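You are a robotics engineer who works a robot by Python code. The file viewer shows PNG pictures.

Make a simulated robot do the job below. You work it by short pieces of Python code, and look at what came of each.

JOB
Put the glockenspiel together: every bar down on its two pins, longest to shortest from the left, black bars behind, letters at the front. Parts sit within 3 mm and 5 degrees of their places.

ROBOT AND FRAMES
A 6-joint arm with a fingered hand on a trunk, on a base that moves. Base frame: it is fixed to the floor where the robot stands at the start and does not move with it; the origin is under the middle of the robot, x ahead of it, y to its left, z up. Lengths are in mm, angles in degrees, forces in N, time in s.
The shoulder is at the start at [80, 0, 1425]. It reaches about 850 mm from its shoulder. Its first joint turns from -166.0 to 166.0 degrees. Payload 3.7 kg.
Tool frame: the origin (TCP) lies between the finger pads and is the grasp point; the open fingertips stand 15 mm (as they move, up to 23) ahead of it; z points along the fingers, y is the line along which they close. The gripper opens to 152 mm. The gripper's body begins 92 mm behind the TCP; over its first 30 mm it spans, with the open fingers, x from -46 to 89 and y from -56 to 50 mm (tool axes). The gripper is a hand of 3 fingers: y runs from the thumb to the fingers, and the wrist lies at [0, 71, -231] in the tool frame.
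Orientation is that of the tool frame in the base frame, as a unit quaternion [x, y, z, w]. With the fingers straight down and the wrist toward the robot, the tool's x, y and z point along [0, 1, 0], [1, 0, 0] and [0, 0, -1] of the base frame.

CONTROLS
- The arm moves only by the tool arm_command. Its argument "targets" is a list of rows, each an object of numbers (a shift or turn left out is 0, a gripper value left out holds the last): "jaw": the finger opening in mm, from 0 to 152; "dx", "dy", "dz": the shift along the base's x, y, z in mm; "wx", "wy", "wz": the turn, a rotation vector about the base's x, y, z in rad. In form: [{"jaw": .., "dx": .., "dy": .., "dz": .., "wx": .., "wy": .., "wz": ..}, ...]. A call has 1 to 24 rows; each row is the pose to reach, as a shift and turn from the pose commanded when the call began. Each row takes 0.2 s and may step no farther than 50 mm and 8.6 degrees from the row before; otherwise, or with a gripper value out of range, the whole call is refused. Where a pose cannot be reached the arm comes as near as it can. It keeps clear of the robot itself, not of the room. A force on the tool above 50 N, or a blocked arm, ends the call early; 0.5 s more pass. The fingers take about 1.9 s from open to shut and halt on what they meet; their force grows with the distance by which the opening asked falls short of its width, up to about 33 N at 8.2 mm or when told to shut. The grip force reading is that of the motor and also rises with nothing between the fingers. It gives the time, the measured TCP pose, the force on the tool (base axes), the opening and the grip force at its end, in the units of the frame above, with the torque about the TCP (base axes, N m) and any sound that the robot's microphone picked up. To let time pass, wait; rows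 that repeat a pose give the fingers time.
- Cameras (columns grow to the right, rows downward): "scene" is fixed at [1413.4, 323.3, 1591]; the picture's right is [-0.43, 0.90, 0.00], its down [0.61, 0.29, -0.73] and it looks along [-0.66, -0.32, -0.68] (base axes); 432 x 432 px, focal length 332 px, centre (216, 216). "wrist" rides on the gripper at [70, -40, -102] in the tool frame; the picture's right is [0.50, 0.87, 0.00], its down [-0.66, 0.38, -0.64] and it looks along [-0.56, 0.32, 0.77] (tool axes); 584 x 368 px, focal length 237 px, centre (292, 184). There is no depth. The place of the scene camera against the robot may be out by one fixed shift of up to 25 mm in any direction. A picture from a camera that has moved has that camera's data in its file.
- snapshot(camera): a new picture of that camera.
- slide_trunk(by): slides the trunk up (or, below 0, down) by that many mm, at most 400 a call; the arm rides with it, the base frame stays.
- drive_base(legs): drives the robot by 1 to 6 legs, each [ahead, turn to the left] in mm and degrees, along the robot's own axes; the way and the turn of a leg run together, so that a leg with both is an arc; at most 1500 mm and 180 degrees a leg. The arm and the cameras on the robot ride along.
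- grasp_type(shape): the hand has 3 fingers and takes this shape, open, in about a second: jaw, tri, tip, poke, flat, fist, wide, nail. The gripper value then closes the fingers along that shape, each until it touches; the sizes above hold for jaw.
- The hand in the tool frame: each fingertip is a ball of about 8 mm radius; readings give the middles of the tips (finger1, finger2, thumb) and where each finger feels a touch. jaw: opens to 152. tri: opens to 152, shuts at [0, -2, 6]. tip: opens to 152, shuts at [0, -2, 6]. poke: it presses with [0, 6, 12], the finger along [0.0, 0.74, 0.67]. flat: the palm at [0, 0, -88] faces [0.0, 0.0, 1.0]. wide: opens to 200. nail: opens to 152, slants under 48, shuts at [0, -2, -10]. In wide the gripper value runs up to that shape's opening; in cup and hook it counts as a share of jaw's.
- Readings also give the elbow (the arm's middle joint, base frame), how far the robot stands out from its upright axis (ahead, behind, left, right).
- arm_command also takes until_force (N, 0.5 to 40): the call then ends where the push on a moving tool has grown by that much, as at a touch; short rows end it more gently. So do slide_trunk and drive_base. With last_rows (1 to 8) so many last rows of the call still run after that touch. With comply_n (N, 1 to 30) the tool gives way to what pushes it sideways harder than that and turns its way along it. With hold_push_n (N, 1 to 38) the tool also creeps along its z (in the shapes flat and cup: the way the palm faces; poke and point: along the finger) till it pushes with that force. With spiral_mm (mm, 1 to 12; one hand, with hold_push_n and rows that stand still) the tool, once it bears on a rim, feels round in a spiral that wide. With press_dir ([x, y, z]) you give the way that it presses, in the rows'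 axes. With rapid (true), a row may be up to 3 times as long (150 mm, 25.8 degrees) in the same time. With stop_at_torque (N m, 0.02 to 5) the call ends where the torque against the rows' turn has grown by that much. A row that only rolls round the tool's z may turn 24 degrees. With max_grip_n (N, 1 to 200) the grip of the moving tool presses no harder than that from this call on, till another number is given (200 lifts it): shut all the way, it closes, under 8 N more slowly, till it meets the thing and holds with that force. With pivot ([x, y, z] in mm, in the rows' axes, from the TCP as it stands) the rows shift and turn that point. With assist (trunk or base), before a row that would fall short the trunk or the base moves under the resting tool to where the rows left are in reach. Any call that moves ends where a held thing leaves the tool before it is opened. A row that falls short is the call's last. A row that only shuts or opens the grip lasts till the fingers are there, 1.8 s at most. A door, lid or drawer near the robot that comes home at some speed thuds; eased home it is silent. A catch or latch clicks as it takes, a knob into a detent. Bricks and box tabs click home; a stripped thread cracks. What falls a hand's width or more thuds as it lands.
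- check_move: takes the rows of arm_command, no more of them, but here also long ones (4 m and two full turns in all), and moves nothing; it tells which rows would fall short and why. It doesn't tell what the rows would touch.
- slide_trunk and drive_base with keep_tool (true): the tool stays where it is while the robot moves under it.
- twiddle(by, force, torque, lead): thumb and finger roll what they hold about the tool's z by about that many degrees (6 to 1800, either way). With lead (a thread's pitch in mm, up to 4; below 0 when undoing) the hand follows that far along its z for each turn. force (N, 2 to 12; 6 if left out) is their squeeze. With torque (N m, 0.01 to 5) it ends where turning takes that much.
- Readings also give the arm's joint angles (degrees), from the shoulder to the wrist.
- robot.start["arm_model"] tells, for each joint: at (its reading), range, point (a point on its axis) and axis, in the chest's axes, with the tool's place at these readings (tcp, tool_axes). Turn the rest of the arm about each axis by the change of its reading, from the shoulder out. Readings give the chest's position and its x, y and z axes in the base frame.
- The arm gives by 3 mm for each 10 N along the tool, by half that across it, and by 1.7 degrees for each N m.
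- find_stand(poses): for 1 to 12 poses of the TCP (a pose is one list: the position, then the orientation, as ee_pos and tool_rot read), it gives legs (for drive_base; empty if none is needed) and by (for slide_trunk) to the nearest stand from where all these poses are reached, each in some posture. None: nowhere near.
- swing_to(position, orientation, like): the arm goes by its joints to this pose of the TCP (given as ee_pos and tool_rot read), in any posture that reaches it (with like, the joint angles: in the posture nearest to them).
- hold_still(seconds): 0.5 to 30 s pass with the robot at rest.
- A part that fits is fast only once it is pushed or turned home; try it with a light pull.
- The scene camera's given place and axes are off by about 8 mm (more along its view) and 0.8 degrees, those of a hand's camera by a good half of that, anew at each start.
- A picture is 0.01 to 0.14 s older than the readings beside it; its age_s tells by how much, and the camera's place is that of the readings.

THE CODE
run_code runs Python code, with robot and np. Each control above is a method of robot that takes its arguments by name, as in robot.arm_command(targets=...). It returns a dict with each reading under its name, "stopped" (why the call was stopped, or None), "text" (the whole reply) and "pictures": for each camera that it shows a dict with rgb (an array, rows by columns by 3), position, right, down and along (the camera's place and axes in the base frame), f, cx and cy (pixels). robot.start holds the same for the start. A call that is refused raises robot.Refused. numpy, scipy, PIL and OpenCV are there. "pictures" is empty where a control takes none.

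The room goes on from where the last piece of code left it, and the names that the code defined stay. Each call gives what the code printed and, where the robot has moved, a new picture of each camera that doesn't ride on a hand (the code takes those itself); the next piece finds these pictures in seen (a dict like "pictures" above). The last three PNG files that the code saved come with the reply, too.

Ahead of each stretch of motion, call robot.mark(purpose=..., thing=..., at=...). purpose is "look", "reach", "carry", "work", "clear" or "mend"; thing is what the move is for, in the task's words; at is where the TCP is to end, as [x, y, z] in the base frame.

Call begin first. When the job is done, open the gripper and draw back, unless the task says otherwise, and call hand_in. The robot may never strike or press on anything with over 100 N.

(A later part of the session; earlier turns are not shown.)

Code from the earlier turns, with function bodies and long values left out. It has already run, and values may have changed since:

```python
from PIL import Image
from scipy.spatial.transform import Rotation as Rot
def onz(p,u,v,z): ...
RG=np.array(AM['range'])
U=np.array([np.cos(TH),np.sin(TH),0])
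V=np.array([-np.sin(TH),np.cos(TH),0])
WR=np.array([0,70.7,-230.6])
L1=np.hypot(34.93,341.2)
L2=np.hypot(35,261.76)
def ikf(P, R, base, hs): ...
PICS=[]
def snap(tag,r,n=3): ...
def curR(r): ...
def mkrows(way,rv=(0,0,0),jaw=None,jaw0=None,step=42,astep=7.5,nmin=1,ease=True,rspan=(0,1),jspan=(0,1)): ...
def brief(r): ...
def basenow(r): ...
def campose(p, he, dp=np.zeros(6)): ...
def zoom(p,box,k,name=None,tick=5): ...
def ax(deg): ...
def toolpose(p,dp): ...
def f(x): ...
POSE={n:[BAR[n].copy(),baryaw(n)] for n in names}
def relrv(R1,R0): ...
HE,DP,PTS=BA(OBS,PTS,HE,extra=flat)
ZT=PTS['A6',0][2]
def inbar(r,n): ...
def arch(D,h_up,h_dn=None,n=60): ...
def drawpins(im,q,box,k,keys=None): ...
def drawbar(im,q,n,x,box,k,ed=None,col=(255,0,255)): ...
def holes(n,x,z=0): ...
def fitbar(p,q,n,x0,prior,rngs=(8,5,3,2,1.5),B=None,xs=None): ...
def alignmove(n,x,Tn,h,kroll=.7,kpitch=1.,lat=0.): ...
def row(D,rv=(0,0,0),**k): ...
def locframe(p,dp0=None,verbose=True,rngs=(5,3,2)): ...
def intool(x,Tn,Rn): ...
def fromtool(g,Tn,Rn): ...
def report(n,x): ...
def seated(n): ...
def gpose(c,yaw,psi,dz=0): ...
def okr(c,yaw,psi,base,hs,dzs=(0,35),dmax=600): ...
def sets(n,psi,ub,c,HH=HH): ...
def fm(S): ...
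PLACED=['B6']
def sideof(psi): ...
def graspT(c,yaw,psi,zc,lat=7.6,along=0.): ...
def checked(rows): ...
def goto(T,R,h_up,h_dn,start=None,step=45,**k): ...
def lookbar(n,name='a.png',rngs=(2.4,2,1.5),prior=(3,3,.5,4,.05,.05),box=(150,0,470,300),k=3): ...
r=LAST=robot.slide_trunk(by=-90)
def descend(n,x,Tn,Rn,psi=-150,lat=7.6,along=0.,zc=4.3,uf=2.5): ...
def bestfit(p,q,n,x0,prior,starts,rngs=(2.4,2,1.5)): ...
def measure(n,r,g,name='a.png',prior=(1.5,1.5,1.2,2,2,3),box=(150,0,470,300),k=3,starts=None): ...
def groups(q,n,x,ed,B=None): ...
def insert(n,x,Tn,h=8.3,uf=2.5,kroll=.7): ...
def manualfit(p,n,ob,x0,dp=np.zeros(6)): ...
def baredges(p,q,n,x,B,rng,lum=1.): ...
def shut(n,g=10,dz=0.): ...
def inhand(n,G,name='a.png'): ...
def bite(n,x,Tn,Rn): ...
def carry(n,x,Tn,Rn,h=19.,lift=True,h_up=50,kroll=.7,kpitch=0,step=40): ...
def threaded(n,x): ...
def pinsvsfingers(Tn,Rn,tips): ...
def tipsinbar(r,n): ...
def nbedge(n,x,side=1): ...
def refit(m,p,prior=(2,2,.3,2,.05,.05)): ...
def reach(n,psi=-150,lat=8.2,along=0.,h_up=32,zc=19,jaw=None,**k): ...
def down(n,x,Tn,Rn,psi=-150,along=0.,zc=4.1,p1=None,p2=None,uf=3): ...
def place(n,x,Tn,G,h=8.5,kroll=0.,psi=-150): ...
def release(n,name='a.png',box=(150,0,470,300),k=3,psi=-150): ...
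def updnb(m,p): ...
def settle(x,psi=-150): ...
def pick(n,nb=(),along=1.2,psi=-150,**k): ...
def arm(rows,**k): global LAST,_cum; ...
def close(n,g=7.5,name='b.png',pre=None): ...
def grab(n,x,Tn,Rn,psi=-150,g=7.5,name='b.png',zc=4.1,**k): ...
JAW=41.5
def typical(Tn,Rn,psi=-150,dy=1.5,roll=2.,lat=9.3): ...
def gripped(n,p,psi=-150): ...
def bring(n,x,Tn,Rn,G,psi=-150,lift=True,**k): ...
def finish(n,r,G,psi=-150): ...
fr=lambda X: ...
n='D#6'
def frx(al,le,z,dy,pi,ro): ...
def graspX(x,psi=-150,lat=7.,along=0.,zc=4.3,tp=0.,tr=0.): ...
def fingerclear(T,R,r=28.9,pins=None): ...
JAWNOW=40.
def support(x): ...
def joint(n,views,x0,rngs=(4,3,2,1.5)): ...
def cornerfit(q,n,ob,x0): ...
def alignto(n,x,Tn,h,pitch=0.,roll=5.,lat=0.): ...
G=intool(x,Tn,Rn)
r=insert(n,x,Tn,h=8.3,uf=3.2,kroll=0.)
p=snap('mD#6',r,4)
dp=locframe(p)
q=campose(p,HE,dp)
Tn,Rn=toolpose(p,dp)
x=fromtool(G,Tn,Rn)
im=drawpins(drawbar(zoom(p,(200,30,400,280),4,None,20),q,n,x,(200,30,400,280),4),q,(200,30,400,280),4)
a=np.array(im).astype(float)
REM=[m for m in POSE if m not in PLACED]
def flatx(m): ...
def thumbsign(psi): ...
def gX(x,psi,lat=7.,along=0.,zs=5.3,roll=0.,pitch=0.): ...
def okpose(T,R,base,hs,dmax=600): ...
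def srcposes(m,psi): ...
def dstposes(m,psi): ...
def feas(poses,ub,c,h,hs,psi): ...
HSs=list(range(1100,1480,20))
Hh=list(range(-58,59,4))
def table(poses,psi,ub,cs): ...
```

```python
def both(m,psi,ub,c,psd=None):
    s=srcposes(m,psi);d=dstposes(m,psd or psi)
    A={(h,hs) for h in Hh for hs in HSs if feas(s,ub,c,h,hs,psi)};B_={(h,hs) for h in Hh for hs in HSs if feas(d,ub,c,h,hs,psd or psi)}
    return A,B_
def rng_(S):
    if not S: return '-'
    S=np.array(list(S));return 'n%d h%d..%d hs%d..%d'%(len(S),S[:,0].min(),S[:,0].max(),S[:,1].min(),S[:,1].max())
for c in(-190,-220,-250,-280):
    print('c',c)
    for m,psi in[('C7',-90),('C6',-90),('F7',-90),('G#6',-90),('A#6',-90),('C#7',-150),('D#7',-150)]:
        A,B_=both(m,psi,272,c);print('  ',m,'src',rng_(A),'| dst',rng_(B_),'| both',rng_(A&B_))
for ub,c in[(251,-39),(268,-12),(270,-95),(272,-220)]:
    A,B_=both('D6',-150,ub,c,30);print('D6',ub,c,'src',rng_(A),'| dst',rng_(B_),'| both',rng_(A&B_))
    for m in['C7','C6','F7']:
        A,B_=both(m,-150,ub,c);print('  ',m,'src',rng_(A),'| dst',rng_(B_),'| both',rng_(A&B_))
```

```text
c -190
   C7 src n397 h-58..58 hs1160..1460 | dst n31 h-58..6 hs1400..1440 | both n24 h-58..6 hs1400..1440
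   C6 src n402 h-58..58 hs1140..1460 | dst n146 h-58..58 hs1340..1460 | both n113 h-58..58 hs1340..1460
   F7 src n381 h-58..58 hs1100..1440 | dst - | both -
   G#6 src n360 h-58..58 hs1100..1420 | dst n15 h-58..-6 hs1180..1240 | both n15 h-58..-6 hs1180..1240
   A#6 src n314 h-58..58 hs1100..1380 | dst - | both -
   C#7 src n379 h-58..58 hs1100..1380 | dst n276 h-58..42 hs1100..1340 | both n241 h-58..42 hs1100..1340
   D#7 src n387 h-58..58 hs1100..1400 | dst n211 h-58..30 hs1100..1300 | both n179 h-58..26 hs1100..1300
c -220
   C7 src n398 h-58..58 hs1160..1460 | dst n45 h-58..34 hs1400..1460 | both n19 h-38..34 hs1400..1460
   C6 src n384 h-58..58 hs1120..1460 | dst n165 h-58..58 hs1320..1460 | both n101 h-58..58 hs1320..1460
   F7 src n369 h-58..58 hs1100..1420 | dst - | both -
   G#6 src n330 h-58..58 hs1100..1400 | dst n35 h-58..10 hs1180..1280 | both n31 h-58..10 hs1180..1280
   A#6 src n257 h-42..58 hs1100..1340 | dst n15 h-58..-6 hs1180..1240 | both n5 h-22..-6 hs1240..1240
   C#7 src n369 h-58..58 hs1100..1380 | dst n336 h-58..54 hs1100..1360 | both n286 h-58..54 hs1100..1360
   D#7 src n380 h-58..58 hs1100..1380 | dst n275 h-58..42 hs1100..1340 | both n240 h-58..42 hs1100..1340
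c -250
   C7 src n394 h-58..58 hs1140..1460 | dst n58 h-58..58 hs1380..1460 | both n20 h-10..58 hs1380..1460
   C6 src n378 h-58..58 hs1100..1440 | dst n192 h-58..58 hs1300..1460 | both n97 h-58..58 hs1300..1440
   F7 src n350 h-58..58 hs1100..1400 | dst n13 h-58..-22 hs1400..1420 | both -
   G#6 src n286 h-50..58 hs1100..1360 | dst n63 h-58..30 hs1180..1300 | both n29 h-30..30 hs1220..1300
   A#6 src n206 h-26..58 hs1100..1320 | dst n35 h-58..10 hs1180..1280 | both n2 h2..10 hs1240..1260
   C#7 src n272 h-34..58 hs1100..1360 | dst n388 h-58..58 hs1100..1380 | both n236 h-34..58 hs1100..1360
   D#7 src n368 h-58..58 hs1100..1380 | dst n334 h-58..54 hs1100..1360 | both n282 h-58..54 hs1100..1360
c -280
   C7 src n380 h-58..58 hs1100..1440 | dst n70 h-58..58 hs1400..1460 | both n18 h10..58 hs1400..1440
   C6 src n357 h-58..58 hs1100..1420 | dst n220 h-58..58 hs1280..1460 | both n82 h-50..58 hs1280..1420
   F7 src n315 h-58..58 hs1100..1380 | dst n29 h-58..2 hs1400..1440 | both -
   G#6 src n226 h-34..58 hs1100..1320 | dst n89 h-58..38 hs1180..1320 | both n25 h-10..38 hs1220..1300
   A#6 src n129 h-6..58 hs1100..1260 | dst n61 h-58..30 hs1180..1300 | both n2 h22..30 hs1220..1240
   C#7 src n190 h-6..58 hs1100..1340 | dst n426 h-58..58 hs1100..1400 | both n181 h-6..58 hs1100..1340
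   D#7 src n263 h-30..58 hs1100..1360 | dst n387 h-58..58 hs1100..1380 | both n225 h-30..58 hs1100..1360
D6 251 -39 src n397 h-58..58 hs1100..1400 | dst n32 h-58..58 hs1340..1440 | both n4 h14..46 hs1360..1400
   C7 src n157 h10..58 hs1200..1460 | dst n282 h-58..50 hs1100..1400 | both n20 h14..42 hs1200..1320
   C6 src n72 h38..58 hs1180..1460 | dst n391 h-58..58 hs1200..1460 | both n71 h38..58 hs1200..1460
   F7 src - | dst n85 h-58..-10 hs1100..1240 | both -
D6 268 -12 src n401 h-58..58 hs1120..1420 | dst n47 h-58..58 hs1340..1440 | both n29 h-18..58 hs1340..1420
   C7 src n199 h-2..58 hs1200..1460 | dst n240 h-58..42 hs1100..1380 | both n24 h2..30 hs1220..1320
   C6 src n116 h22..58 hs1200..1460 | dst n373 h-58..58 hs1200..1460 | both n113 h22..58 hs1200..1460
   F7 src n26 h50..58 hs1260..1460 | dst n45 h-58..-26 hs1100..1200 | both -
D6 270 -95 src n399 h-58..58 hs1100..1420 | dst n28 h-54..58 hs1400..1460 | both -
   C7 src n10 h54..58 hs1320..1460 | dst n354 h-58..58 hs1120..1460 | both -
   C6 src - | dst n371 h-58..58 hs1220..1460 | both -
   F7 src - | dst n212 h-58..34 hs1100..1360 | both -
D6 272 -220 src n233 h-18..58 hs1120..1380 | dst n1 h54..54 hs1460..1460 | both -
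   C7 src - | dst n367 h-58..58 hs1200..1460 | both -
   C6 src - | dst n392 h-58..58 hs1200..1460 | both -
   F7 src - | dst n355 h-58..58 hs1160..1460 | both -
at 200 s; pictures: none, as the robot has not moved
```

```python
def show(poses,ub,c,h,hs):
    b=U*ub+V*c;out=[]
    for T,R in poses:
        q,d,e=ikf(T,R,(b[0],b[1],9+h),hs);out.append('d%d q5 %s q6 %s elb(%d,%d)'%(d,None if q is None else round(q[5]),None if q is None else round(q[6],1),0 if e is None else e@U,0 if e is None else e[2]))
    return ' | '.join(out)
def basepath(B,legs,k=12):
    x,y,th=B;out=[]
    for a,t in legs:
        for i in range(k):
            m=np.radians(th+t/k/2);x+=a/k*np.cos(m);y+=a/k*np.sin(m);th+=t/k;out.append((x,y,th))
    return out
def uch(B): return np.array([np.r_[B[:2],0]@U,np.r_[B[:2],0]@V,B[2]-9]).round(1)
print(uch(basenow(LAST)[0]),U,V)
for c in(-18,-10,-2):
  print('c',c)
  for hs in(1220,1256):
    print('  F#6 src 56',hs,show(srcposes('F#6',-150),269,c,56,hs))
    print('  F#6 dst 0',hs,show(dstposes('F#6',-150),269,c,0,hs))
    print('  C7 src 24',hs,show(srcposes('C7',-150),269,c,24,hs));print('  C7 dst 24',hs,show(dstposes('C7',-150),269,c,24,hs))
    print('  C6 src 24',hs,show(srcposes('C6',-150),269,c,24,hs))
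  print('  F7 src 56',show(srcposes('F7',-150),269,c,56,1330))
  print('  D6 src',show(srcposes('D6',-150),269,c,24,1380),'dst',show(dstposes('D6',30),269,c,24,1380))
```

```text
[249.6 -39.8 -12.3] [0.98768834 0.15643447 0.        ] [-0.15643447  0.98768834  0.        ]
c -18
  F#6 src 56 1220 d574 q5 -65 q6 169.9 elb(580,1037) | d589 q5 -61 q6 170.2 elb(588,1055) | d571 q5 -70 q6 170.2 elb(586,1047)
  F#6 dst 0 1220 d593 q5 -80 q6 115.3 elb(604,1078) | d586 q5 -86 q6 118.9 elb(605,1081)
  C7 src 24 1220 d344 q5 -100 q6 168.0 elb(444,893) | d359 q5 -99 q6 167.3 elb(444,893) | d336 q5 -106 q6 168.9 elb(465,901)
  C7 dst 24 1220 d584 q5 -96 q6 100.8 elb(508,1060) | d577 q5 -101 q6 104.4 elb(510,1066)
  C6 src 24 1220 d355 q5 -98 q6 172.4 elb(448,896) | d370 q5 -98 q6 171.9 elb(448,897) | d347 q5 -105 q6 172.9 elb(467,904)
  F#6 src 56 1256 d585 q5 -58 q6 169.4 elb(579,1071) | d600 q5 -52 q6 169.9 elb(592,1099) | d580 q5 -63 q6 169.7 elb(583,1077)
  F#6 dst 0 1256 d603 q5 -72 q6 109.3 elb(607,1123) | d594 q5 -80 q6 114.8 elb(604,1114)
  C7 src 24 1256 d362 q5 -92 q6 166.9 elb(423,923) | d378 q5 -91 q6 166.7 elb(425,924) | d352 q5 -98 q6 167.8 elb(441,928)
  C7 dst 24 1256 d594 q5 -90 q6 95.8 elb(508,1096) | d585 q5 -96 q6 100.3 elb(508,1096)
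  C6 src 24 1256 d372 q5 -91 q6 171.9 elb(428,926) | d388 q5 -90 q6 171.8 elb(431,927) | d362 q5 -97 q6 172.4 elb(445,931)
  F7 src 56 d438 q5 -73 q6 169.9 elb(399,999) | d454 q5 -73 q6 170.4 elb(406,1002) | d425 q5 -80 q6 170.3 elb(409,1002)
  D6 src d566 q5 -58 q6 131.9 elb(550,1108) | d578 q5 -54 q6 132.3 elb(561,1117) | d555 q5 -64 q6 135.2 elb(551,1109) dst d575 q5 -107 q6 -61.8 elb(543,1125) | d559 q5 -114 q6 -66.5 elb(540,1121)
c -10
  F#6 src 56 1220 d571 q5 -66 q6 169.2 elb(579,1033) | d586 q5 -63 q6 169.4 elb(587,1049) | d568 q5 -71 q6 169.5 elb(586,1043)
  F#6 dst 0 1220 d598 q5 -79 q6 113.3 elb(606,1089) | d591 q5 -84 q6 117.3 elb(606,1090)
  C7 src 24 1220 d342 q5 -100 q6 167.0 elb(443,893) | d357 q5 -99 q6 166.3 elb(443,893) | d335 q5 -107 q6 168.1 elb(464,900)
  C7 dst 24 1220 d591 q5 -95 q6 98.7 elb(510,1072) | d584 q5 -99 q6 102.6 elb(511,1077)
  C6 src 24 1220 d352 q5 -99 q6 171.5 elb(446,895) | d368 q5 -98 q6 170.9 elb(447,896) | d344 q5 -105 q6 172.1 elb(466,903)
  F#6 src 56 1256 d582 q5 -59 q6 168.6 elb(578,1066) | d597 q5 -54 q6 169.0 elb(589,1090) | d577 q5 -64 q6 169.0 elb(582,1073)
  F#6 dst 0 1256 d607 q5 None q6 None elb(0,0) | d599 q5 -78 q6 112.7 elb(606,1126)
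  C7 src 24 1256 d360 q5 -92 q6 165.8 elb(421,922) | d376 q5 -91 q6 165.6 elb(424,923) | d350 q5 -99 q6 166.9 elb(440,928)
  C7 dst 24 1256 d601 q5 -88 q6 93.0 elb(511,1114) | d592 q5 -94 q6 98.2 elb(510,1108)
  C6 src 24 1256 d369 q5 -91 q6 170.9 elb(427,925) | d385 q5 -91 q6 170.7 elb(429,926) | d359 q5 -97 q6 171.4 elb(444,930)
  F7 src 56 d435 q5 -74 q6 168.7 elb(397,998) | d452 q5 -73 q6 169.2 elb(404,1001) | d423 q5 -80 q6 169.2 elb(407,1002)
  D6 src d567 q5 -58 q6 130.7 elb(551,1109) | d579 q5 -54 q6 131.1 elb(562,1118) | d556 q5 -64 q6 134.1 elb(552,1110) dst d578 q5 -106 q6 -61.9 elb(546,1129) | d562 q5 -112 q6 -66.7 elb(542,1125)
c -2
  F#6 src 56 1220 d568 q5 -67 q6 168.5 elb(579,1029) | d583 q5 -64 q6 168.6 elb(586,1044) | d565 q5 -71 q6 168.8 elb(585,1039)
  F#6 dst 0 1220 d602 q5 -77 q6 110.8 elb(608,1104) | d596 q5 -83 q6 115.4 elb(607,1101)
  C7 src 24 1220 d341 q5 -100 q6 166.0 elb(442,892) | d356 q5 -100 q6 165.3 elb(442,892) | d333 q5 -107 q6 167.2 elb(464,900)
  C7 dst 24 1220 d597 q5 -92 q6 96.2 elb(511,1088) | d591 q5 -97 q6 100.5 elb(512,1089)
  C6 src 24 1220 d349 q5 -99 q6 170.5 elb(445,895) | d365 q5 -98 q6 170.0 elb(446,895) | d342 q5 -106 q6 171.2 elb(465,903)
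  F#6 src 56 1256 d579 q5 -60 q6 167.8 elb(577,1062) | d594 q5 -55 q6 168.2 elb(587,1083) | d574 q5 -65 q6 168.2 elb(581,1069)
  F#6 dst 0 1256 d612 q5 None q6 None elb(0,0) | d603 q5 -75 q6 110.0 elb(609,1142)
  C7 src 24 1256 d359 q5 -92 q6 164.7 elb(420,922) | d374 q5 -92 q6 164.5 elb(422,923) | d348 q5 -99 q6 165.9 elb(439,927)
  C7 dst 24 1256 d607 q5 None q6 None elb(0,0) | d598 q5 -92 q6 95.6 elb(511,1124)
  C6 src 24 1256 d367 q5 -91 q6 169.9 elb(425,924) | d383 q5 -91 q6 169.7 elb(428,925) | d357 q5 -98 q6 170.5 elb(443,930)
  F7 src 56 d433 q5 -74 q6 167.6 elb(395,998) | d450 q5 -73 q6 168.0 elb(402,1000) | d420 q5 -80 q6 168.2 elb(406,1001)
  D6 src d568 q5 -58 q6 129.6 elb(552,1110) | d580 q5 -55 q6 129.9 elb(563,1119) | d557 q5 -64 q6 133.1 elb(552,1111) dst d581 q5 -105 q6 -62.0 elb(548,1134) | d565 q5 -111 q6 -66.9 elb(544,1128)
at 200 s; pictures: none, as the robot has not moved
```

```python
ub,c,h=uch(basenow(LAST)[0])
for h in(22,26,30,34):
    print(h,'src',show(srcposes('C7',-150),ub,c,h,1256));print('   dst',show(dstposes('C7',-150),ub,c,h,1256))
for h in(56,):
  for hs in(1256,):
    print('C6 src',show(srcposes('C6',-150),269,-12,h,hs),'\n   dst',show(dstposes('C6',-150),269,-12,h,hs))
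  for hs in(1370,1385,1400): print('D6 src',show(srcposes('D6',-150),269,-12,h,hs),'\n   dst',show(dstposes('D6',30),269,-12,h,hs))
S=seen['scene']
for px_ in[(392,213),(398,380),(432,395),(432,215)]: print([ (lambda X:(round(X@U),round(X@V)))(onz(S,*px_,z_)) for z_ in(800,850,900)])
```

```text
22 src d383 q5 -90 q6 169.3 elb(423,929) | d399 q5 -90 q6 169.1 elb(425,930) | d373 q5 -96 q6 169.9 elb(439,935)
   dst d585 q5 -92 q6 100.5 elb(497,1078) | d576 q5 -97 q6 104.6 elb(498,1081)
26 src d383 q5 -90 q6 168.5 elb(421,929) | d399 q5 -90 q6 168.3 elb(424,930) | d374 q5 -96 q6 169.2 elb(438,935)
   dst d590 q5 -90 q6 99.1 elb(497,1088) | d581 q5 -95 q6 103.4 elb(498,1089)
30 src d384 q5 -90 q6 167.8 elb(420,929) | d400 q5 -90 q6 167.6 elb(423,931) | d375 q5 -96 q6 168.6 elb(437,936)
   dst d595 q5 -88 q6 97.5 elb(498,1099) | d587 q5 -94 q6 102.0 elb(498,1098)
34 src d386 q5 -90 q6 167.1 elb(419,930) | d401 q5 -89 q6 166.8 elb(422,931) | d376 q5 -96 q6 167.9 elb(436,936)
   dst d601 q5 -86 q6 95.3 elb(499,1115) | d592 q5 -92 q6 100.5 elb(498,1109)
C6 src d384 q5 -90 q6 165.5 elb(416,929) | d400 q5 -90 q6 165.2 elb(418,930) | d375 q5 -97 q6 166.4 elb(433,936) 
   dst d483 q5 -101 q6 124.3 elb(469,980) | d472 q5 -105 q6 127.9 elb(477,988)
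D6 src d590 q5 -54 q6 124.2 elb(559,1135) | d600 q5 -48 q6 123.1 elb(576,1153) | d579 q5 -61 q6 128.6 elb(556,1132) 
   dst d608 q5 None q6 None elb(0,0) | d593 q5 -104 q6 -62.6 elb(550,1165)
D6 src d598 q5 -50 q6 120.6 elb(567,1159) | d609 q5 None q6 None elb(0,0) | d587 q5 -57 q6 126.3 elb(560,1151) 
   dst d615 q5 None q6 None elb(0,0) | d600 q5 -100 q6 -59.5 elb(555,1189)
D6 src d606 q5 -42 q6 113.4 elb(585,1197) | d617 q5 None q6 None elb(0,0) | d594 q5 -53 q6 123.4 elb(566,1173) 
   dst d623 q5 None q6 None elb(0,0) | d607 q5 None q6 None elb(0,0)
[(440, 448), (504, 426), (567, 404)]
[(1041, 412), (1067, 392), (1092, 372)]
[(1054, 481), (1078, 456), (1103, 432)]
[(411, 582), (476, 551), (542, 520)]
at 200 s; pictures: none, as the robot has not moved
```

```python
def drive(legs,**k):
    global LAST
    LAST=robot.drive_base(legs=[[float(a),float(t)] for a,t in legs],**k);brief(LAST);print('   stand',uch(basenow(LAST)[0]),'hs',basenow(LAST)[1],LAST.get('touch'));return LAST
def trunk(by,**k):
    global LAST
    LAST=robot.slide_trunk(by=float(by),**k);brief(LAST);print('   hs',basenow(LAST)[1],LAST.get('touch'));return LAST
def Rz(a): return Rot.from_euler('z',a,degrees=True).as_matrix()
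def ride(n,legs,psi=-150,z=882.,jaw=41.5,dry=False):
    B,hs=basenow(LAST);path=basepath(B,legs);E=path[-1]
    T,R=gX(flatx(n),psi,zs=19,roll=3);Tend=T-[0,0,14];T[2]=z
    M=Rz(B[2]-E[2]);T0=M@(T-[E[0],E[1],0])+[B[0],B[1],0];R0=M@R
    W=[Rz(b[2]-B[2])@(T0-[B[0],B[1],0])+[b[0],b[1],0] for b in path]
    print('ride way u,v',[(round(w@U),round(w@V)) for w in [T0]+W[2::3]],'end stand',uch(E),'max u',max(uch(b)[0] for b in path))
    D=T0-np.array(LAST['ee_pos']);rows=mkrows(arch(D,max(D[2],25),0),relrv(R0,curR(LAST)),step=45,rspan=(.12,1))
    if JAWNOW!=jaw:
        for w_ in rows[3:]: w_['jaw']=jaw
    checked(rows)
    if dry: return
    robot.mark(purpose='reach',thing='bar '+n,at=Tend.round().tolist())
    arm(rows,max_grip_n=200);globals()['JAWNOW']=jaw;return drive(legs)
def reach(n,psi=-150,lat=8.2,along=1.,h_up=32,h_dn=10,jaw=None,mark=True,**k):
    jaw=jaw or JAW
    T,R=gX(flatx(n),psi,lat,along,zs=19,roll=3)
    if mark: robot.mark(purpose='reach',thing='bar '+n,at=(T-[0,0,14]).round().tolist())
    D=T-np.array(LAST['ee_pos'])
    way=arch(D,h_up,h_dn) if h_up else [D*[.7,.7,.35],D*[1,1,.8],D]
    rows=mkrows(way,relrv(R,curR(LAST)),step=45,rspan=(.12,.9) if h_up else (0,.9))
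    if JAWNOW!=jaw:
        for w_ in rows[3:]: w_['jaw']=jaw
        globals()['JAWNOW']=jaw
    arm(checked(rows),max_grip_n=200);print(LAST['fingertips']);return lookbar(n,**k)
n='C7';r=ride(n,[[0,37.3]])
if not r['stopped']:
    x,Tn,Rn=reach(n,h_up=0,mark=False);updnb('C6',PICS[-1]);print(nbedge(n,x))
```

```text
ride way u,v [(703, -189), (721, -113), (727, -36), (720, 41), (700, 116)] end stand [249.6 -39.8  25. ] max u 249.6
t 201.8 ee [721.6, -78.9, 883.5] az -178.57 F [0.0, -0.5, 0.0] w 40.3 g 0.0 q [8.2, 17.0, 0.0, 122.3, 6.4, -101.1, 169.6] stop None
   arm error change [-2.2 -2.4  1.5]
t 204.1 ee [674.2, 219.3, 882.4] az -141.27 F [0.4, 0.6, 0.1] w 40.3 g 0.0 q [8.3, 16.9, 0.0, 122.4, 6.5, -101.1, 169.4] stop None
   stand [249.8 -40.1  24.8] hs 1255.9 None
t 205.0 ee [674.4, 225.1, 833.7] az -141.47 F [-0.2, -0.4, -0.4] w 40.3 g 0.0 q [7.3, 12.1, 0.0, 116.3, 5.7, -90.1, 168.9] stop None
   arm error change [-0.1 -0.8  1.9]
[[25.6, 15.1, -9.8], [-24.7, 15.0, -9.0], [-0.2, -29.1, -9.8]]
C7 seen minus map [-0.44 -1.28  0.    0.12 -0.    0.  ] edges 105 score 332 med 0.39
 neighbour C6 [-0.  -1.3  0.9  0.1  0.  -0. ] score 172 sd [0.09 0.18 0.29 0.07]
(array([30.12701404, 30.48672527, 30.84643651]), 'C6')
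at 205 s; pictures: scene, a.png
```

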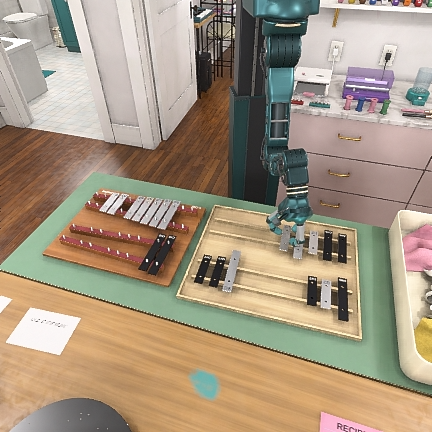

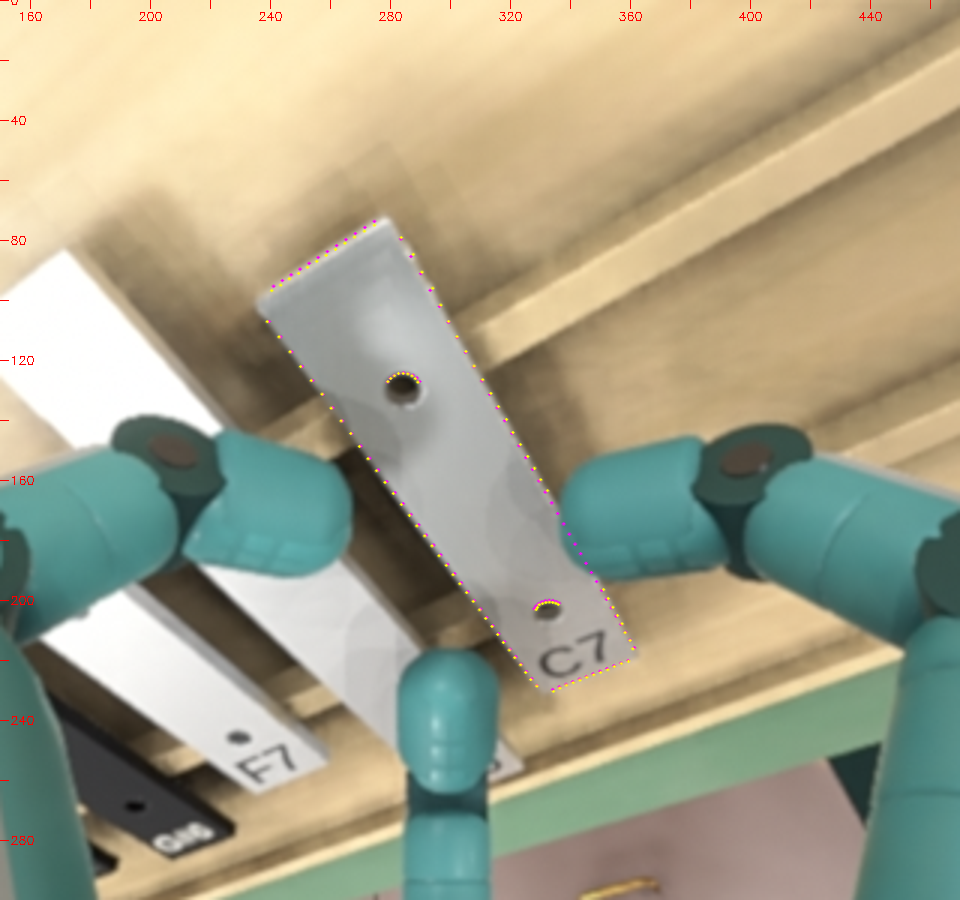

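```python
def down(n,x,Tn,Rn,psi=-150,along=1.,zs=5.5,p1=None,p2=None,uf=4,wz=.4):
    x=x.copy();x[2]=ZT+wz*(x[2]-ZT);x[4:]=0;tp=np.array(LAST['fingertips']);rr=np.hypot(tp[:,0],tp[:,1]);s=sideof(psi)
    ip=[1,2] if psi in(-150,30) else [0,1];half=rr[ip].mean()/2;isg=[i for i in range(3) if i not in ip][0]
    edge=nbedge(n,x,s)[0][[0,2]].min()
    if p1 is None: p1=min((21.+edge-5.2)/2,23.)
    if p2 is None: p2=min(21.5,edge-9.8)
    print('edge',edge.round(1),'pair',round(p1,1),round(p2,1),'single',round(p1-half-rr[isg],1),round(p2-half-rr[isg],1),'other edge',nbedge(n,x,-s)[0][1].round(1))
    T1,R=gX(x,psi,p1-half,along,9.2,3);T2,_=gX(x,psi,p2-half,along,zs,3);T3,R3=gX(x,psi,p2-half,along,zs-.2,6,2)
    rv=relrv(R,Rn);POSE[n]=[np.r_[x[:2],ZT],x[3]];D1=T1-Tn;D2=T2-Tn
    fs=np.linspace(0,1,int(np.ceil(abs(D1[2])/4.5))+1)[1:]
    rows=[row(D1*[min(1,f_*2),min(1,f_*2),f_],rv*min(1,f_*2)) for f_ in fs]+[row(D1+(D2-D1)*[.45,.45,.6],rv),row(D2,rv)]
    r=arm(checked(rows),until_force=uf);print('descend',D2.round(1),np.degrees(rv).round(1));inbar(r,n);return r,x,(T3-T2,relrv(R3,R))
def close(n,tilt,psi=-150,g=7.5,name='b.png'):
    D,rv=tilt
    r=arm(checked([row(D*.3,rv*.3,jaw=35.),row(D*.7,rv*.7,jaw=0.),row(D,rv,jaw=0.),row(D,rv,jaw=0.),row(D,rv,jaw=0.)]),max_grip_n=g);inbar(r,n);print(r['fingertips'])
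    p=snap('grip'+n,r);x,Tn,Rn=gripped(n,p,psi);bite(n,x,Tn,Rn);box=(190,20,410,280)
    if name: Image.fromarray(drawbar(zoom(p,box,4,None,20),campose(p,HE),n,x,box,4)).save(name)
    if sum(t is not None for t in (r.get('touch') or []))<3: print('!!! fewer than three touches')
    return x,Tn,Rn,intool(x,Tn,Rn)
def gripped(n,p,psi=-150):
    q=campose(p,HE);Tn,Rn=toolpose(p,np.zeros(6));x0=typical(Tn,Rn,psi,roll=0.5);a_,b_=ax(x0[3])
    x0[:3]+=a_*((POSE[n][0]-x0[:3])@a_);x0[2]=(x0[2]+ZT)/2
    sc,x,ed,sd=bestfit(p,q,n,x0,(2,2,.5,3,.3,1.5),[(da,db,0,dy) for da in(-1,1) for db in(-1.2,0,1.2) for dy in(-1.5,0,1.5)],(2,1.6,1.3))
    print('gripped: moved by',(x-np.r_[POSE[n][0],POSE[n][1],0,0]).round(1),'score',round(sc),'in tool',intool(x,Tn,Rn)[0].round(1));return x,Tn,Rn
def grab(n,x,Tn,Rn,psi=-150,**k):
    global TILT
    r,x,TILT=down(n,x,Tn,Rn,psi,**k);tb=tipsinbar(r,n);ip=[1,2] if psi in(-150,30) else [0,1]
    if r['stopped'] or tb[ip,2].mean()>5.6 or r['ft_force'][2]>3.5: raise RuntimeError('nails not down: %s'%tb.round(1))
    return close(n,TILT,psi)
x,Tn,Rn,G=grab(n,x,Tn,Rn)
```

```text
edge 30.1 pair 23.0 20.3 single -21.3 -23.9 other edge 60.0
t 206.5 ee [673.6, 223.1, 817.7] az -141.37 F [-0.5, -0.6, 1.6] w 40.4 g 0.0 q [7.3, 10.4, 0.0, 114.8, 5.4, -87.0, 168.4] stop None
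   arm error change [-0.4  1.  -0.9]
descend [ -0.4  -3.  -15.1] [-0.2  0.   0.3]
tips [[-0.0, -22.9, 4.8], [-24.7, 21.5, 1.9], [25.5, 21.4, 2.4]] touch [None, [-33.4, 29.1, -1.1], None]
t 208.0 ee [673.5, 222.7, 817.0] az -141.03 F [0.8, 0.5, 2.0] w 27.4 g 7.4 q [6.2, 12.2, 0.0, 112.9, 3.4, -89.2, 168.0] stop None
   arm error change [0.2 0.2 0.9]
tips [[0.3, -10.7, 7.3], [-14.6, 15.4, 4.6], [18.1, 17.0, 3.7]] touch [None, None, [37.3, 32.7, -2.0]]
[[15.4, 9.3, -12.8], [-14.8, 8.8, -12.4], [0.3, -20.2, -12.5]]
gripped: moved by [ 1.8 -4.7 -0.2  0.2 -0.   0.2] score 284 in tool [10.   5.4 -6.2]
touch in bar axes [None, None, [36.6, 37.4, -2.2]]
!!! fewer than three touches
at 208 s; pictures: scene, b.png
```

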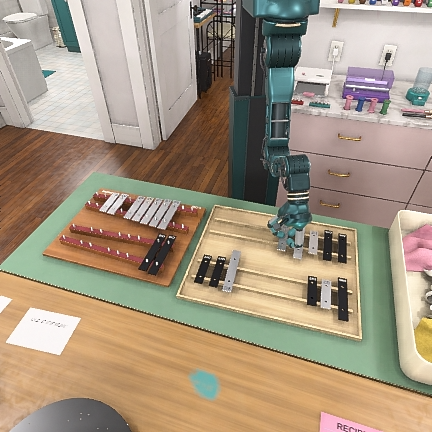

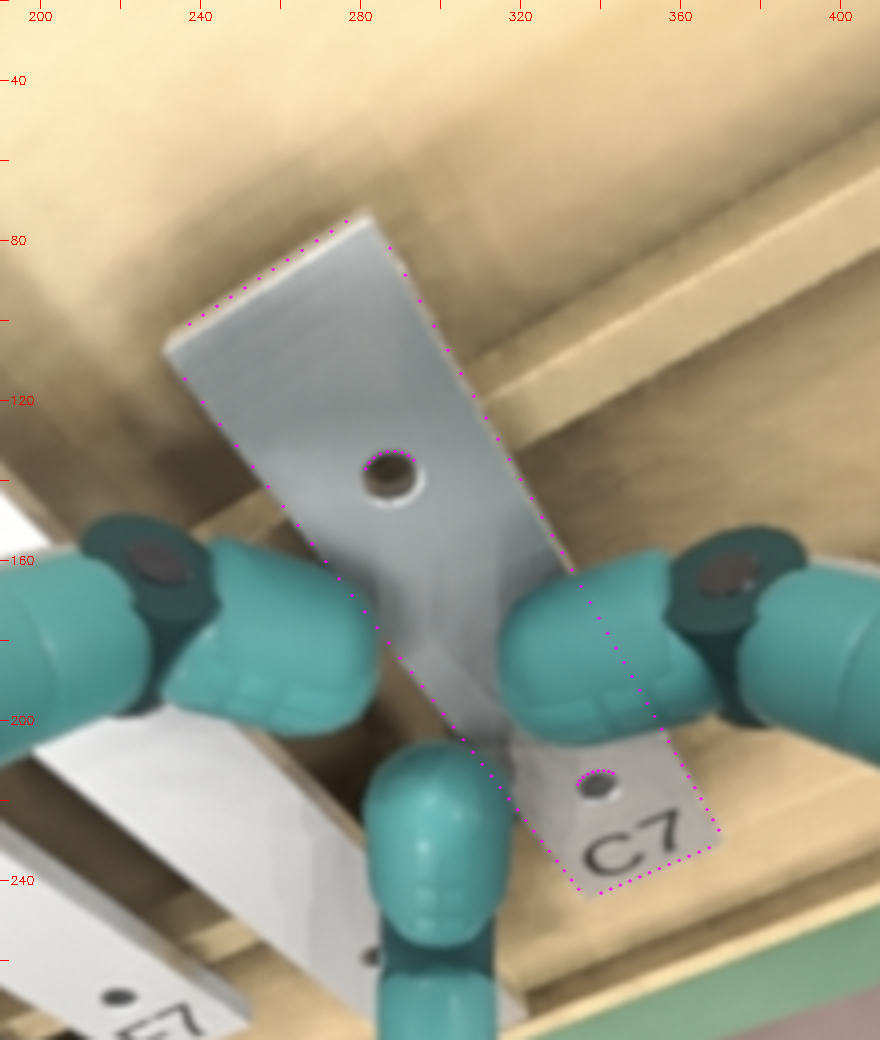

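```python
POSE[n]=[np.r_[x[:2],ZT],x[3]]
T,R=gX(flatx(n),-150,7.8,1.,zs=11,roll=0,pitch=1.)
robot.mark(purpose='mend',thing='bar '+n,at=(T-[0,0,7]).round().tolist())
D=T-Tn;rv=relrv(R,Rn);print(D.round(1),np.degrees(rv).round(1))
r=arm(checked([row(D*[.3,.3,.6],rv*.6),row(D,rv,jaw=41.5),row(D,rv,jaw=41.5)]),max_grip_n=200);JAWNOW=41.5;print(r['fingertips'],r.get('touch'))
x,Tn,Rn=lookbar(n);updnb('C6',PICS[-1]);print(nbedge(n,x))
```

```text
[ 1.8 -2.7  8.5] [ 5.8  0.4 -0.1]
t 209.3 ee [675.1, 219.5, 824.2] az -140.82 F [0.4, -0.2, 0.6] w 45.4 g 0.0 q [10.1, 11.6, 0.0, 114.9, 9.6, -89.2, 167.8] stop None
   arm error change [-0.2 -0.5 -1.3]
[[25.1, 13.8, -9.8], [-24.4, 14.2, -9.3], [-0.6, -29.1, -9.2]] None
C7 seen minus map [ 0.7  -2.71  0.02 -2.22 -0.01  0.  ] edges 104 score 328 med 0.2
 neighbour C6 [-0.8  1.5 -0.   0.2  0.  -0. ] score 150 sd [0.09 0.2  0.26 0.09]
(array([38.6253887 , 39.89676775, 41.16814679]), 'C6')
at 209 s; pictures: scene, a.png
```

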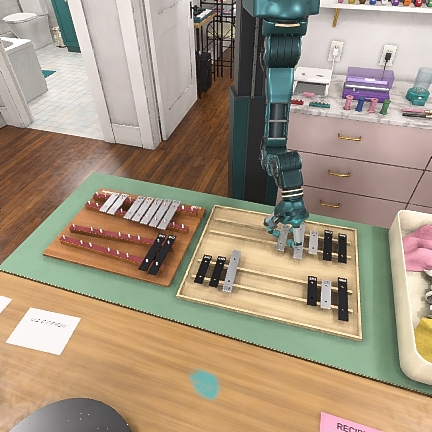

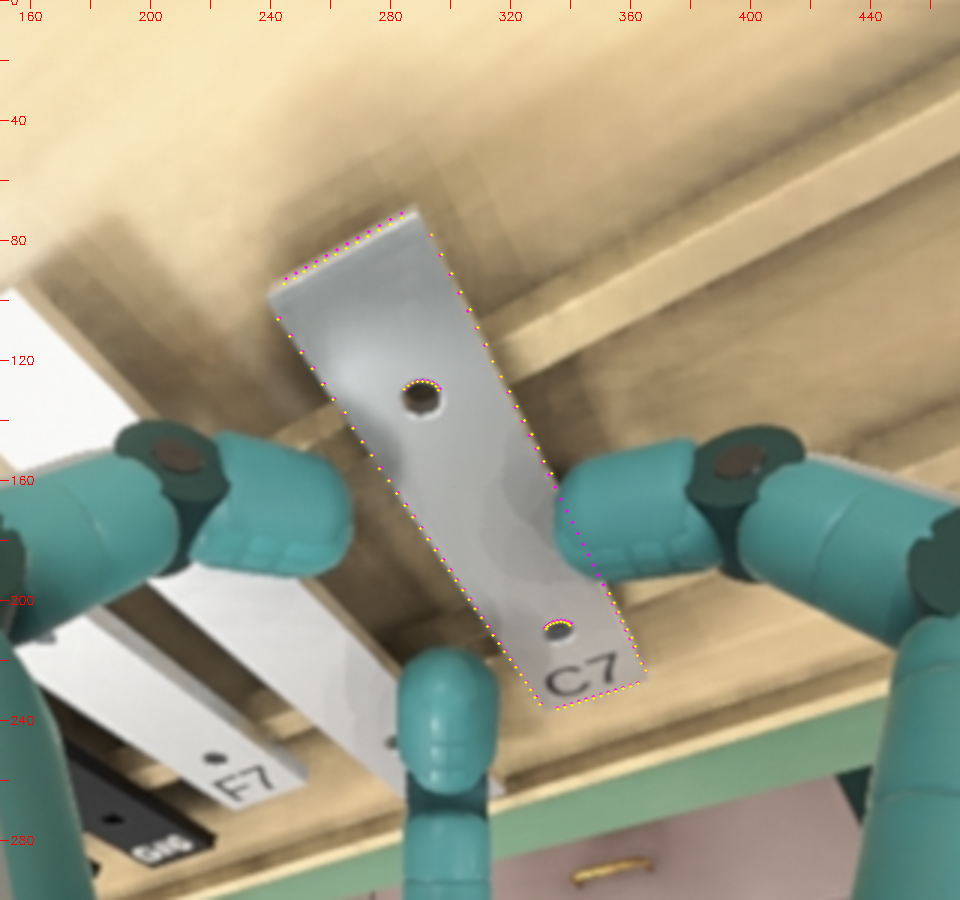

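```python
def down(n,x,Tn,Rn,psi=-150,along=.5,zs=4.1,p1=None,p2=None,uf=3,wz=.4,dyaw=0.,dip=(1.2,2.2)):
    x=x.copy();x[2]=ZT+wz*(x[2]-ZT);x[4:]=0;tp=np.array(LAST['fingertips']);rr=np.hypot(tp[:,0],tp[:,1]);s=sideof(psi)
    ip=[1,2] if psi in(-150,30) else [0,1];half=rr[ip].mean()/2;isg=[i for i in range(3) if i not in ip][0]
    edge=nbedge(n,x,s)[0][[0,2]].min();POSE[n]=[np.r_[x[:2],ZT],x[3]];x[3]+=dyaw
    if p1 is None: p1=min((21.+edge-5.2)/2,22.8)
    if p2 is None: p2=min(21.5,edge-10.8)
    print('edge',edge.round(1),'pair',round(p1,1),round(p2,1),'single',round(p1-half-rr[isg],1),round(p2-half-rr[isg],1),'other edge',nbedge(n,x,-s)[0][1].round(1))
    T1,R=gX(x,psi,p1-half,along,7.);T2,_=gX(x,psi,p2-half,along,zs);T3,R3=gX(x,psi,p2-half,along,zs,*dip)
    rv=relrv(R,Rn);D1=T1-Tn;D2=T2-Tn
    fs=np.linspace(0,1,max(2,int(np.ceil(abs(D1[2])/4.5)))+1)[1:]
    rows=[row(D1*[min(1,f_*2),min(1,f_*2),f_],rv*min(1,f_*2)) for f_ in fs]+[row(D1+(D2-D1)*[.45,.45,.6],rv),row(D2,rv)]
    r=arm(checked(rows),until_force=uf);print('descend',D2.round(1),np.degrees(rv).round(1));inbar(r,n);return r,x,(T3-T2,relrv(R3,R))
def close(n,tilt,psi=-150,g=7.5,name='b.png'):
    D,rv=tilt
    r=arm(checked([row(D*f_,rv*f_,jaw=0.) for f_ in(.2,.6,1,1,1)]),max_grip_n=g);inbar(r,n);print(r['fingertips'])
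    p=snap('grip'+n,r);x,Tn,Rn=gripped(n,p,psi);bite(n,x,Tn,Rn);box=(190,20,410,280)
    if name: Image.fromarray(drawbar(zoom(p,box,4,None,20),campose(p,HE),n,x,box,4)).save(name)
    if sum(t is not None for t in (r.get('touch') or []))<3: print('!!! fewer than three touches')
    return x,Tn,Rn,intool(x,Tn,Rn)
def grab(n,x,Tn,Rn,psi=-150,**k):
    global TILT
    r,x,TILT=down(n,x,Tn,Rn,psi,**k);tb=tipsinbar(r,n)
    far=[i for i,t in enumerate(r.get('touch') or []) if t is not None and np.hypot(*t[:2])>np.hypot(*r['fingertips'][i][:2])]
    if r['stopped'] or tb[:,2].mean()>5.7 or r['ft_force'][2]>2 or far: raise RuntimeError('nails not down or a back touches: %s'%tb.round(1))
    return close(n,TILT,psi)
def reach(n,psi=-150,lat=8.2,along=.5,h_up=32,h_dn=10,jaw=None,mark=True,**k):
    jaw=jaw or JAW
    T,R=gX(flatx(n),psi,lat,along,zs=19)
    if mark: robot.mark(purpose='reach',thing='bar '+n,at=(T-[0,0,15]).round().tolist())
    D=T-np.array(LAST['ee_pos'])
    way=arch(D,h_up,h_dn) if h_up else [D*[.7,.7,.35],D*[1,1,.8],D]
    rows=mkrows(way,relrv(R,curR(LAST)),step=45,rspan=(.12,.9) if h_up else (0,.9))
    if JAWNOW!=jaw:
        for w_ in rows[3:]: w_['jaw']=jaw
        globals()['JAWNOW']=jaw
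    arm(checked(rows),max_grip_n=200);print(LAST['fingertips']);return lookbar(n,**k)
def srcposes(m,psi):
    x=flatx(m);return [gX(x,psi,zs=19),gX(x,psi,zs=4,roll=1.2,pitch=2.2),gX(x,psi,zs=45,roll=1,pitch=1)]
x,Tn,Rn,G=grab(n,x,Tn,Rn,dyaw=.8)
```

```text
edge 38.6 pair 22.8 21.5 single -20.2 -21.5 other edge 60.0
t 210.4 ee [676.8, 216.1, 817.9] az -142.57 F [0.1, 0.0, 0.0] w 41.2 g 0.1 q [10.7, 9.6, 0.0, 115.6, 9.3, -85.8, 168.2] stop None
   arm error change [0.3 0.5 0.3]
descend [ 1.4 -3.9 -6.6] [ 0.8 -1.5 -1.6]
tips [[1.4, -22.5, 3.3], [-24.4, 19.7, 3.7], [25.6, 21.9, 2.9]] touch []
t 211.9 ee [676.0, 216.1, 817.6] az -142.36 F [-0.3, 0.5, 1.6] w 31.5 g 7.5 q [10.3, 11.5, 0.0, 113.8, 8.5, -88.6, 168.6] stop None
   arm error change [-0.4  0.3  0.3]
tips [[0.9, -19.8, 3.9], [-17.4, 16.7, 4.0], [19.7, 18.7, 3.2]] touch [[-1.3, -13.7, -1.7], [-15.5, 9.3, -2.9], [17.7, 10.4, -4.1]]
[[23.1, 13.3, -10.1], [-17.6, 10.3, -10.3], [-0.3, -22.6, -10.8]]
gripped: moved by [-0.4 -3.3  0.2  2.   0.1  1.3] score 273 in tool [ 7.7  6.1 -6. ]
touch in bar axes [[-0.7, -10.8, -1.1], [-14.2, 12.7, -2.8], [19.1, 12.6, -3.9]]
at 212 s; pictures: scene, b.png
```

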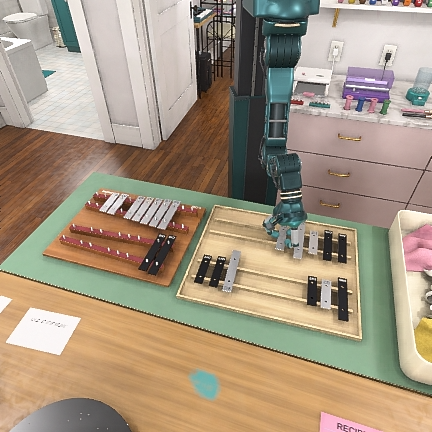

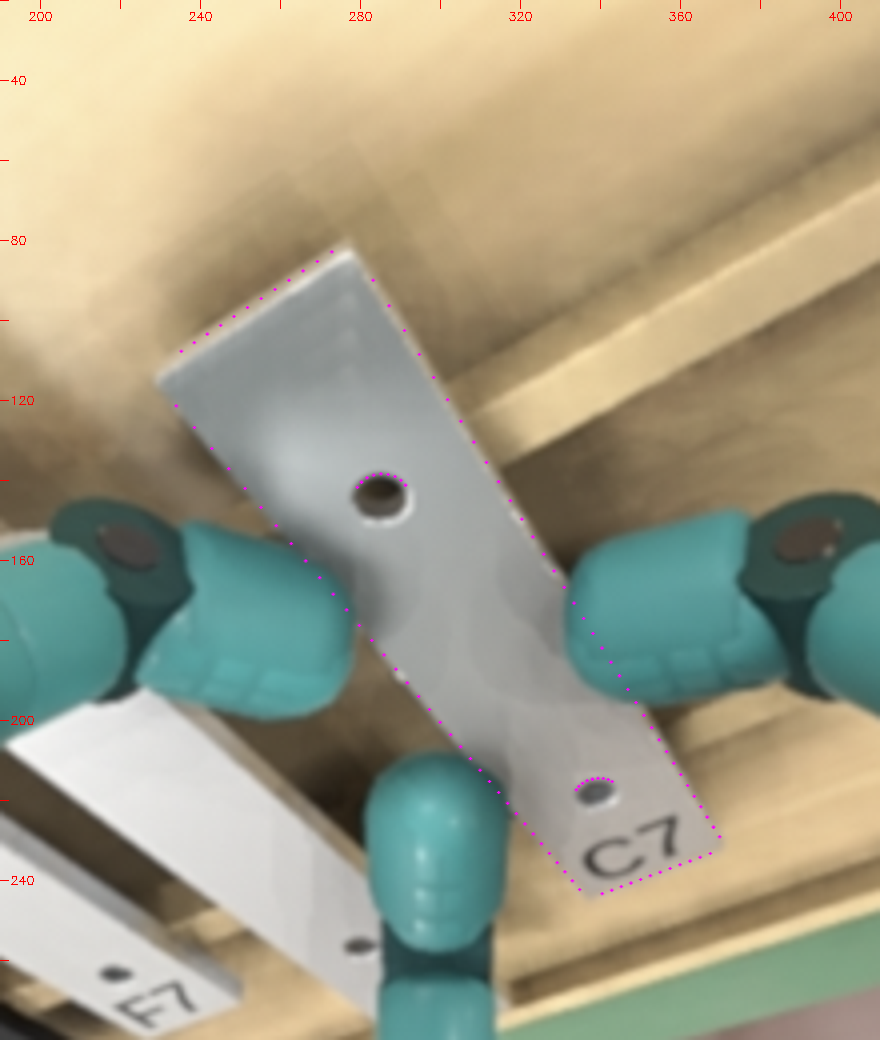

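```python
r=carry(n,settle(x),Tn,Rn,kroll=0,step=36,h_up=46)
x,Tn,Rn,G=measure(n,r,G);bite(n,x,Tn,Rn)
```

```text
t 216.3 ee [768.2, -308.4, 856.5] az -143.38 F [0.6, 0.4, -1.2] w 30.3 g 5.1 q [78.1, 53.0, 0.0, 46.9, 37.2, -92.4, 103.3] stop None
   arm error change [-1.2 -0.6  1.1]
[[23.5, 13.0, -9.3], [-16.9, 10.2, -11.8], [-0.4, -20.8, -12.5]] [[16.8, 13.7, -1.5], [-9.2, 11.6, -3.9], [4.9, -16.3, -3.4]]
pins 3 0 dp [-0.53 -0.16  0.4 ] [0.02 0.02 0.01] med 0.09
in tool [ 8.55  5.69 -5.21] shift [ 0.8 -0.5 -0.8 -0.1  2.6  4.1] edges 90 score 254 sd [0.28 0.14 0.58 0.09 0.35 0.77 0.37 0.37]
yaw err -0.33 pitch 2.7 roll 5.5 | pin minus hole (along,left,height): [[1.73, -1.35, 20.9], [1.8, -0.99, 18.0]]
touch in bar axes [[-3.0, -11.4, -2.5], [-13.7, 12.4, -2.9], [17.5, 13.6, -3.1]]
at 216 s; pictures: scene, a.png
```

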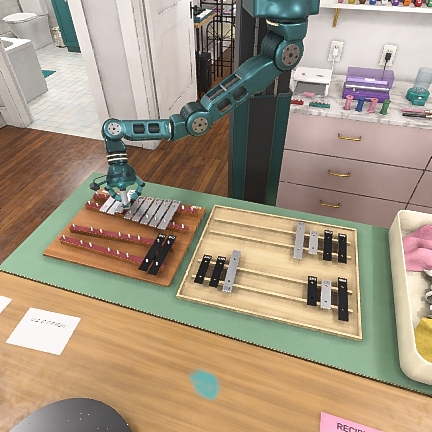

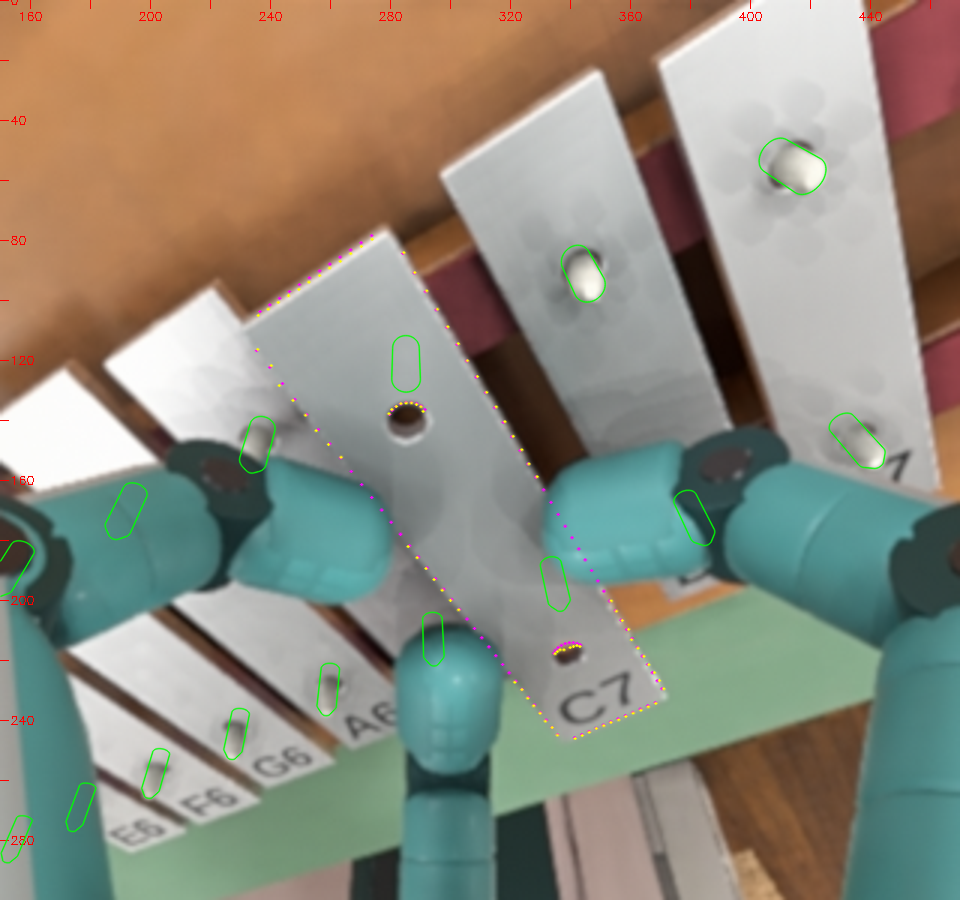

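```python
x,Tn,Rn,G=place(n,x,Tn,G)
```

```text
insert [  1.9  -0.8 -10.9] [ 0.4 -2.7  0.3]
t 217.8 ee [771.4, -310.2, 848.8] az -142.98 F [-1.9, -0.3, 0.4] w 30.2 g 6.7 q [78.9, 52.2, 0.0, 46.4, 39.5, -90.7, 100.8] stop stopped in row 5: the force on the tool changed by as much as was asked; the commanded pose now lies on the row's line, as far along as the tool got
   arm error change [ 1.3 -1.   3.2]
[[17.1, 14.4, -1.7], [-10.2, 10.8, -4.4], [4.9, -15.6, -3.7]]
pins 4 0 dp [-0.91  0.2   0.65] [-0.    0.04 -0.  ] med 0.17
in tool [ 8.79  5.55 -5.21] shift [ 0.3 -0.1  0.   0.5 -0.5  0.4] edges 92 score 297 sd [0.21 0.12 0.45 0.09 0.25 0.8  0.32 0.26]
yaw err 0.55 pitch -0.4 roll 6.0 | pin minus hole (along,left,height): [[-0.86, 1.28, 12.4], [-0.85, 0.68, 12.8]]
threaded False
at 218 s; pictures: scene, a.png
```

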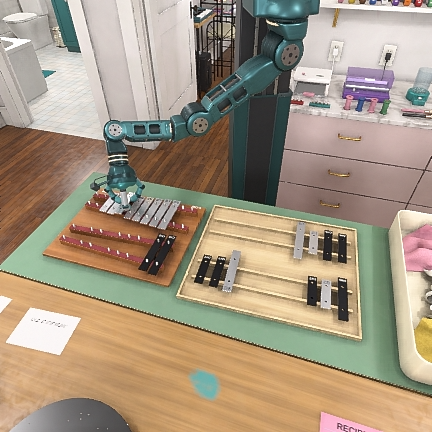

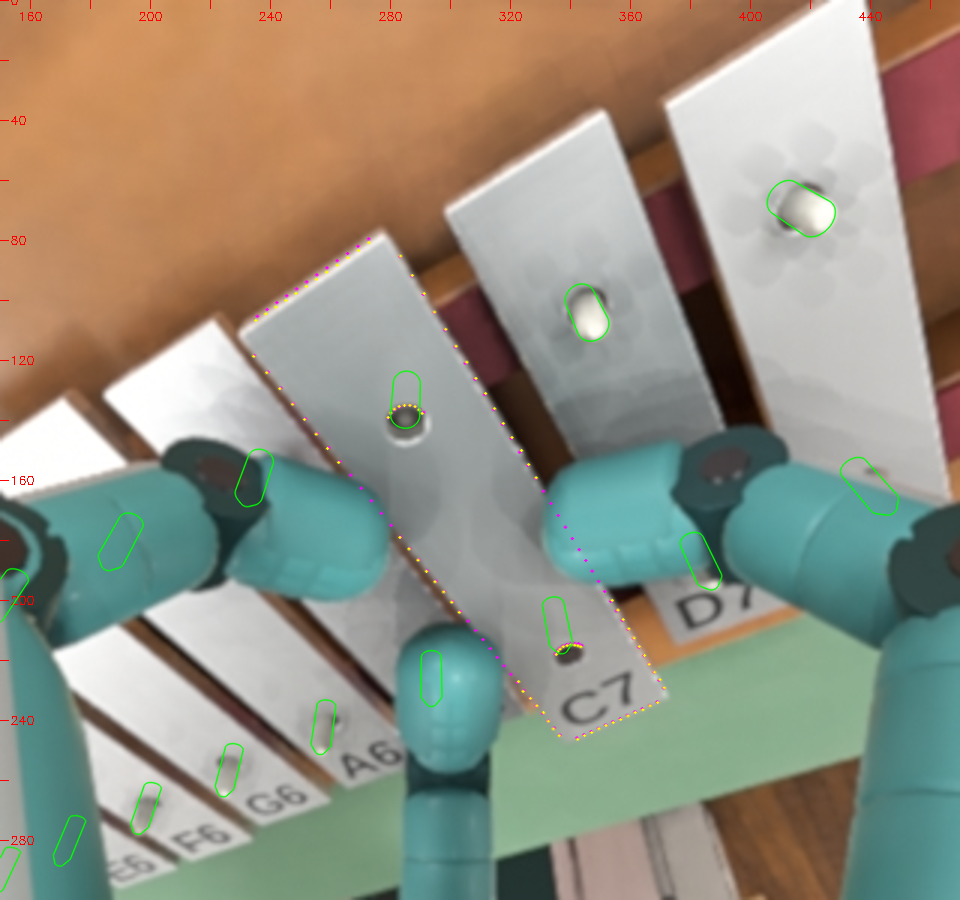

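```python
def nudge(n,x,Tn,G,h=8.5,psi=-150,uf=4):
    D,rv=alignmove(n,x,Tn,h,0.);print('nudge',D.round(1),np.degrees(rv).round(1))
    r=arm(checked([row(D*[1,1,.1],rv),row(D*[1,1,.5],rv),row(D,rv)]),until_force=uf)
    x,Tn,Rn,G=measure(n,r,G);ok=threaded(n,x);print('threaded',ok)
    if ok: release(n,name='b.png',psi=psi)
    return x,Tn,Rn,G
x,Tn,Rn,G=nudge(n,x,Tn,G)
```

```text
nudge [-0.9  1.  -4. ] [-0.1  0.4 -0.6]
t 219.2 ee [770.3, -308.1, 849.2] az -143.49 F [0.1, -1.1, -1.3] w 30.2 g 7.5 q [78.7, 51.7, 0.0, 47.3, 39.0, -90.7, 101.7] stop stopped in row 3: the force on the tool changed by as much as was asked; the commanded pose now lies on the row's line, as far along as the tool got
   arm error change [-0.2  1.1  4.4]
pins 4 0 dp [ 0.16  0.07 -0.45] [-0.01  0.    0.03] med 0.11
in tool [ 8.89  5.83 -5.63] shift [-0.2 -0.2  0.4  0.   2.1  1.5] edges 91 score 302 sd [0.21 0.12 0.45 0.08 0.26 0.89 0.21 0.28]
yaw err 0.11 pitch 2.0 roll 7.3 | pin minus hole (along,left,height): [[-0.65, -0.38, 12.7], [-0.61, -0.5, 10.6]]
threaded False
at 219 s; pictures: scene, a.png
```

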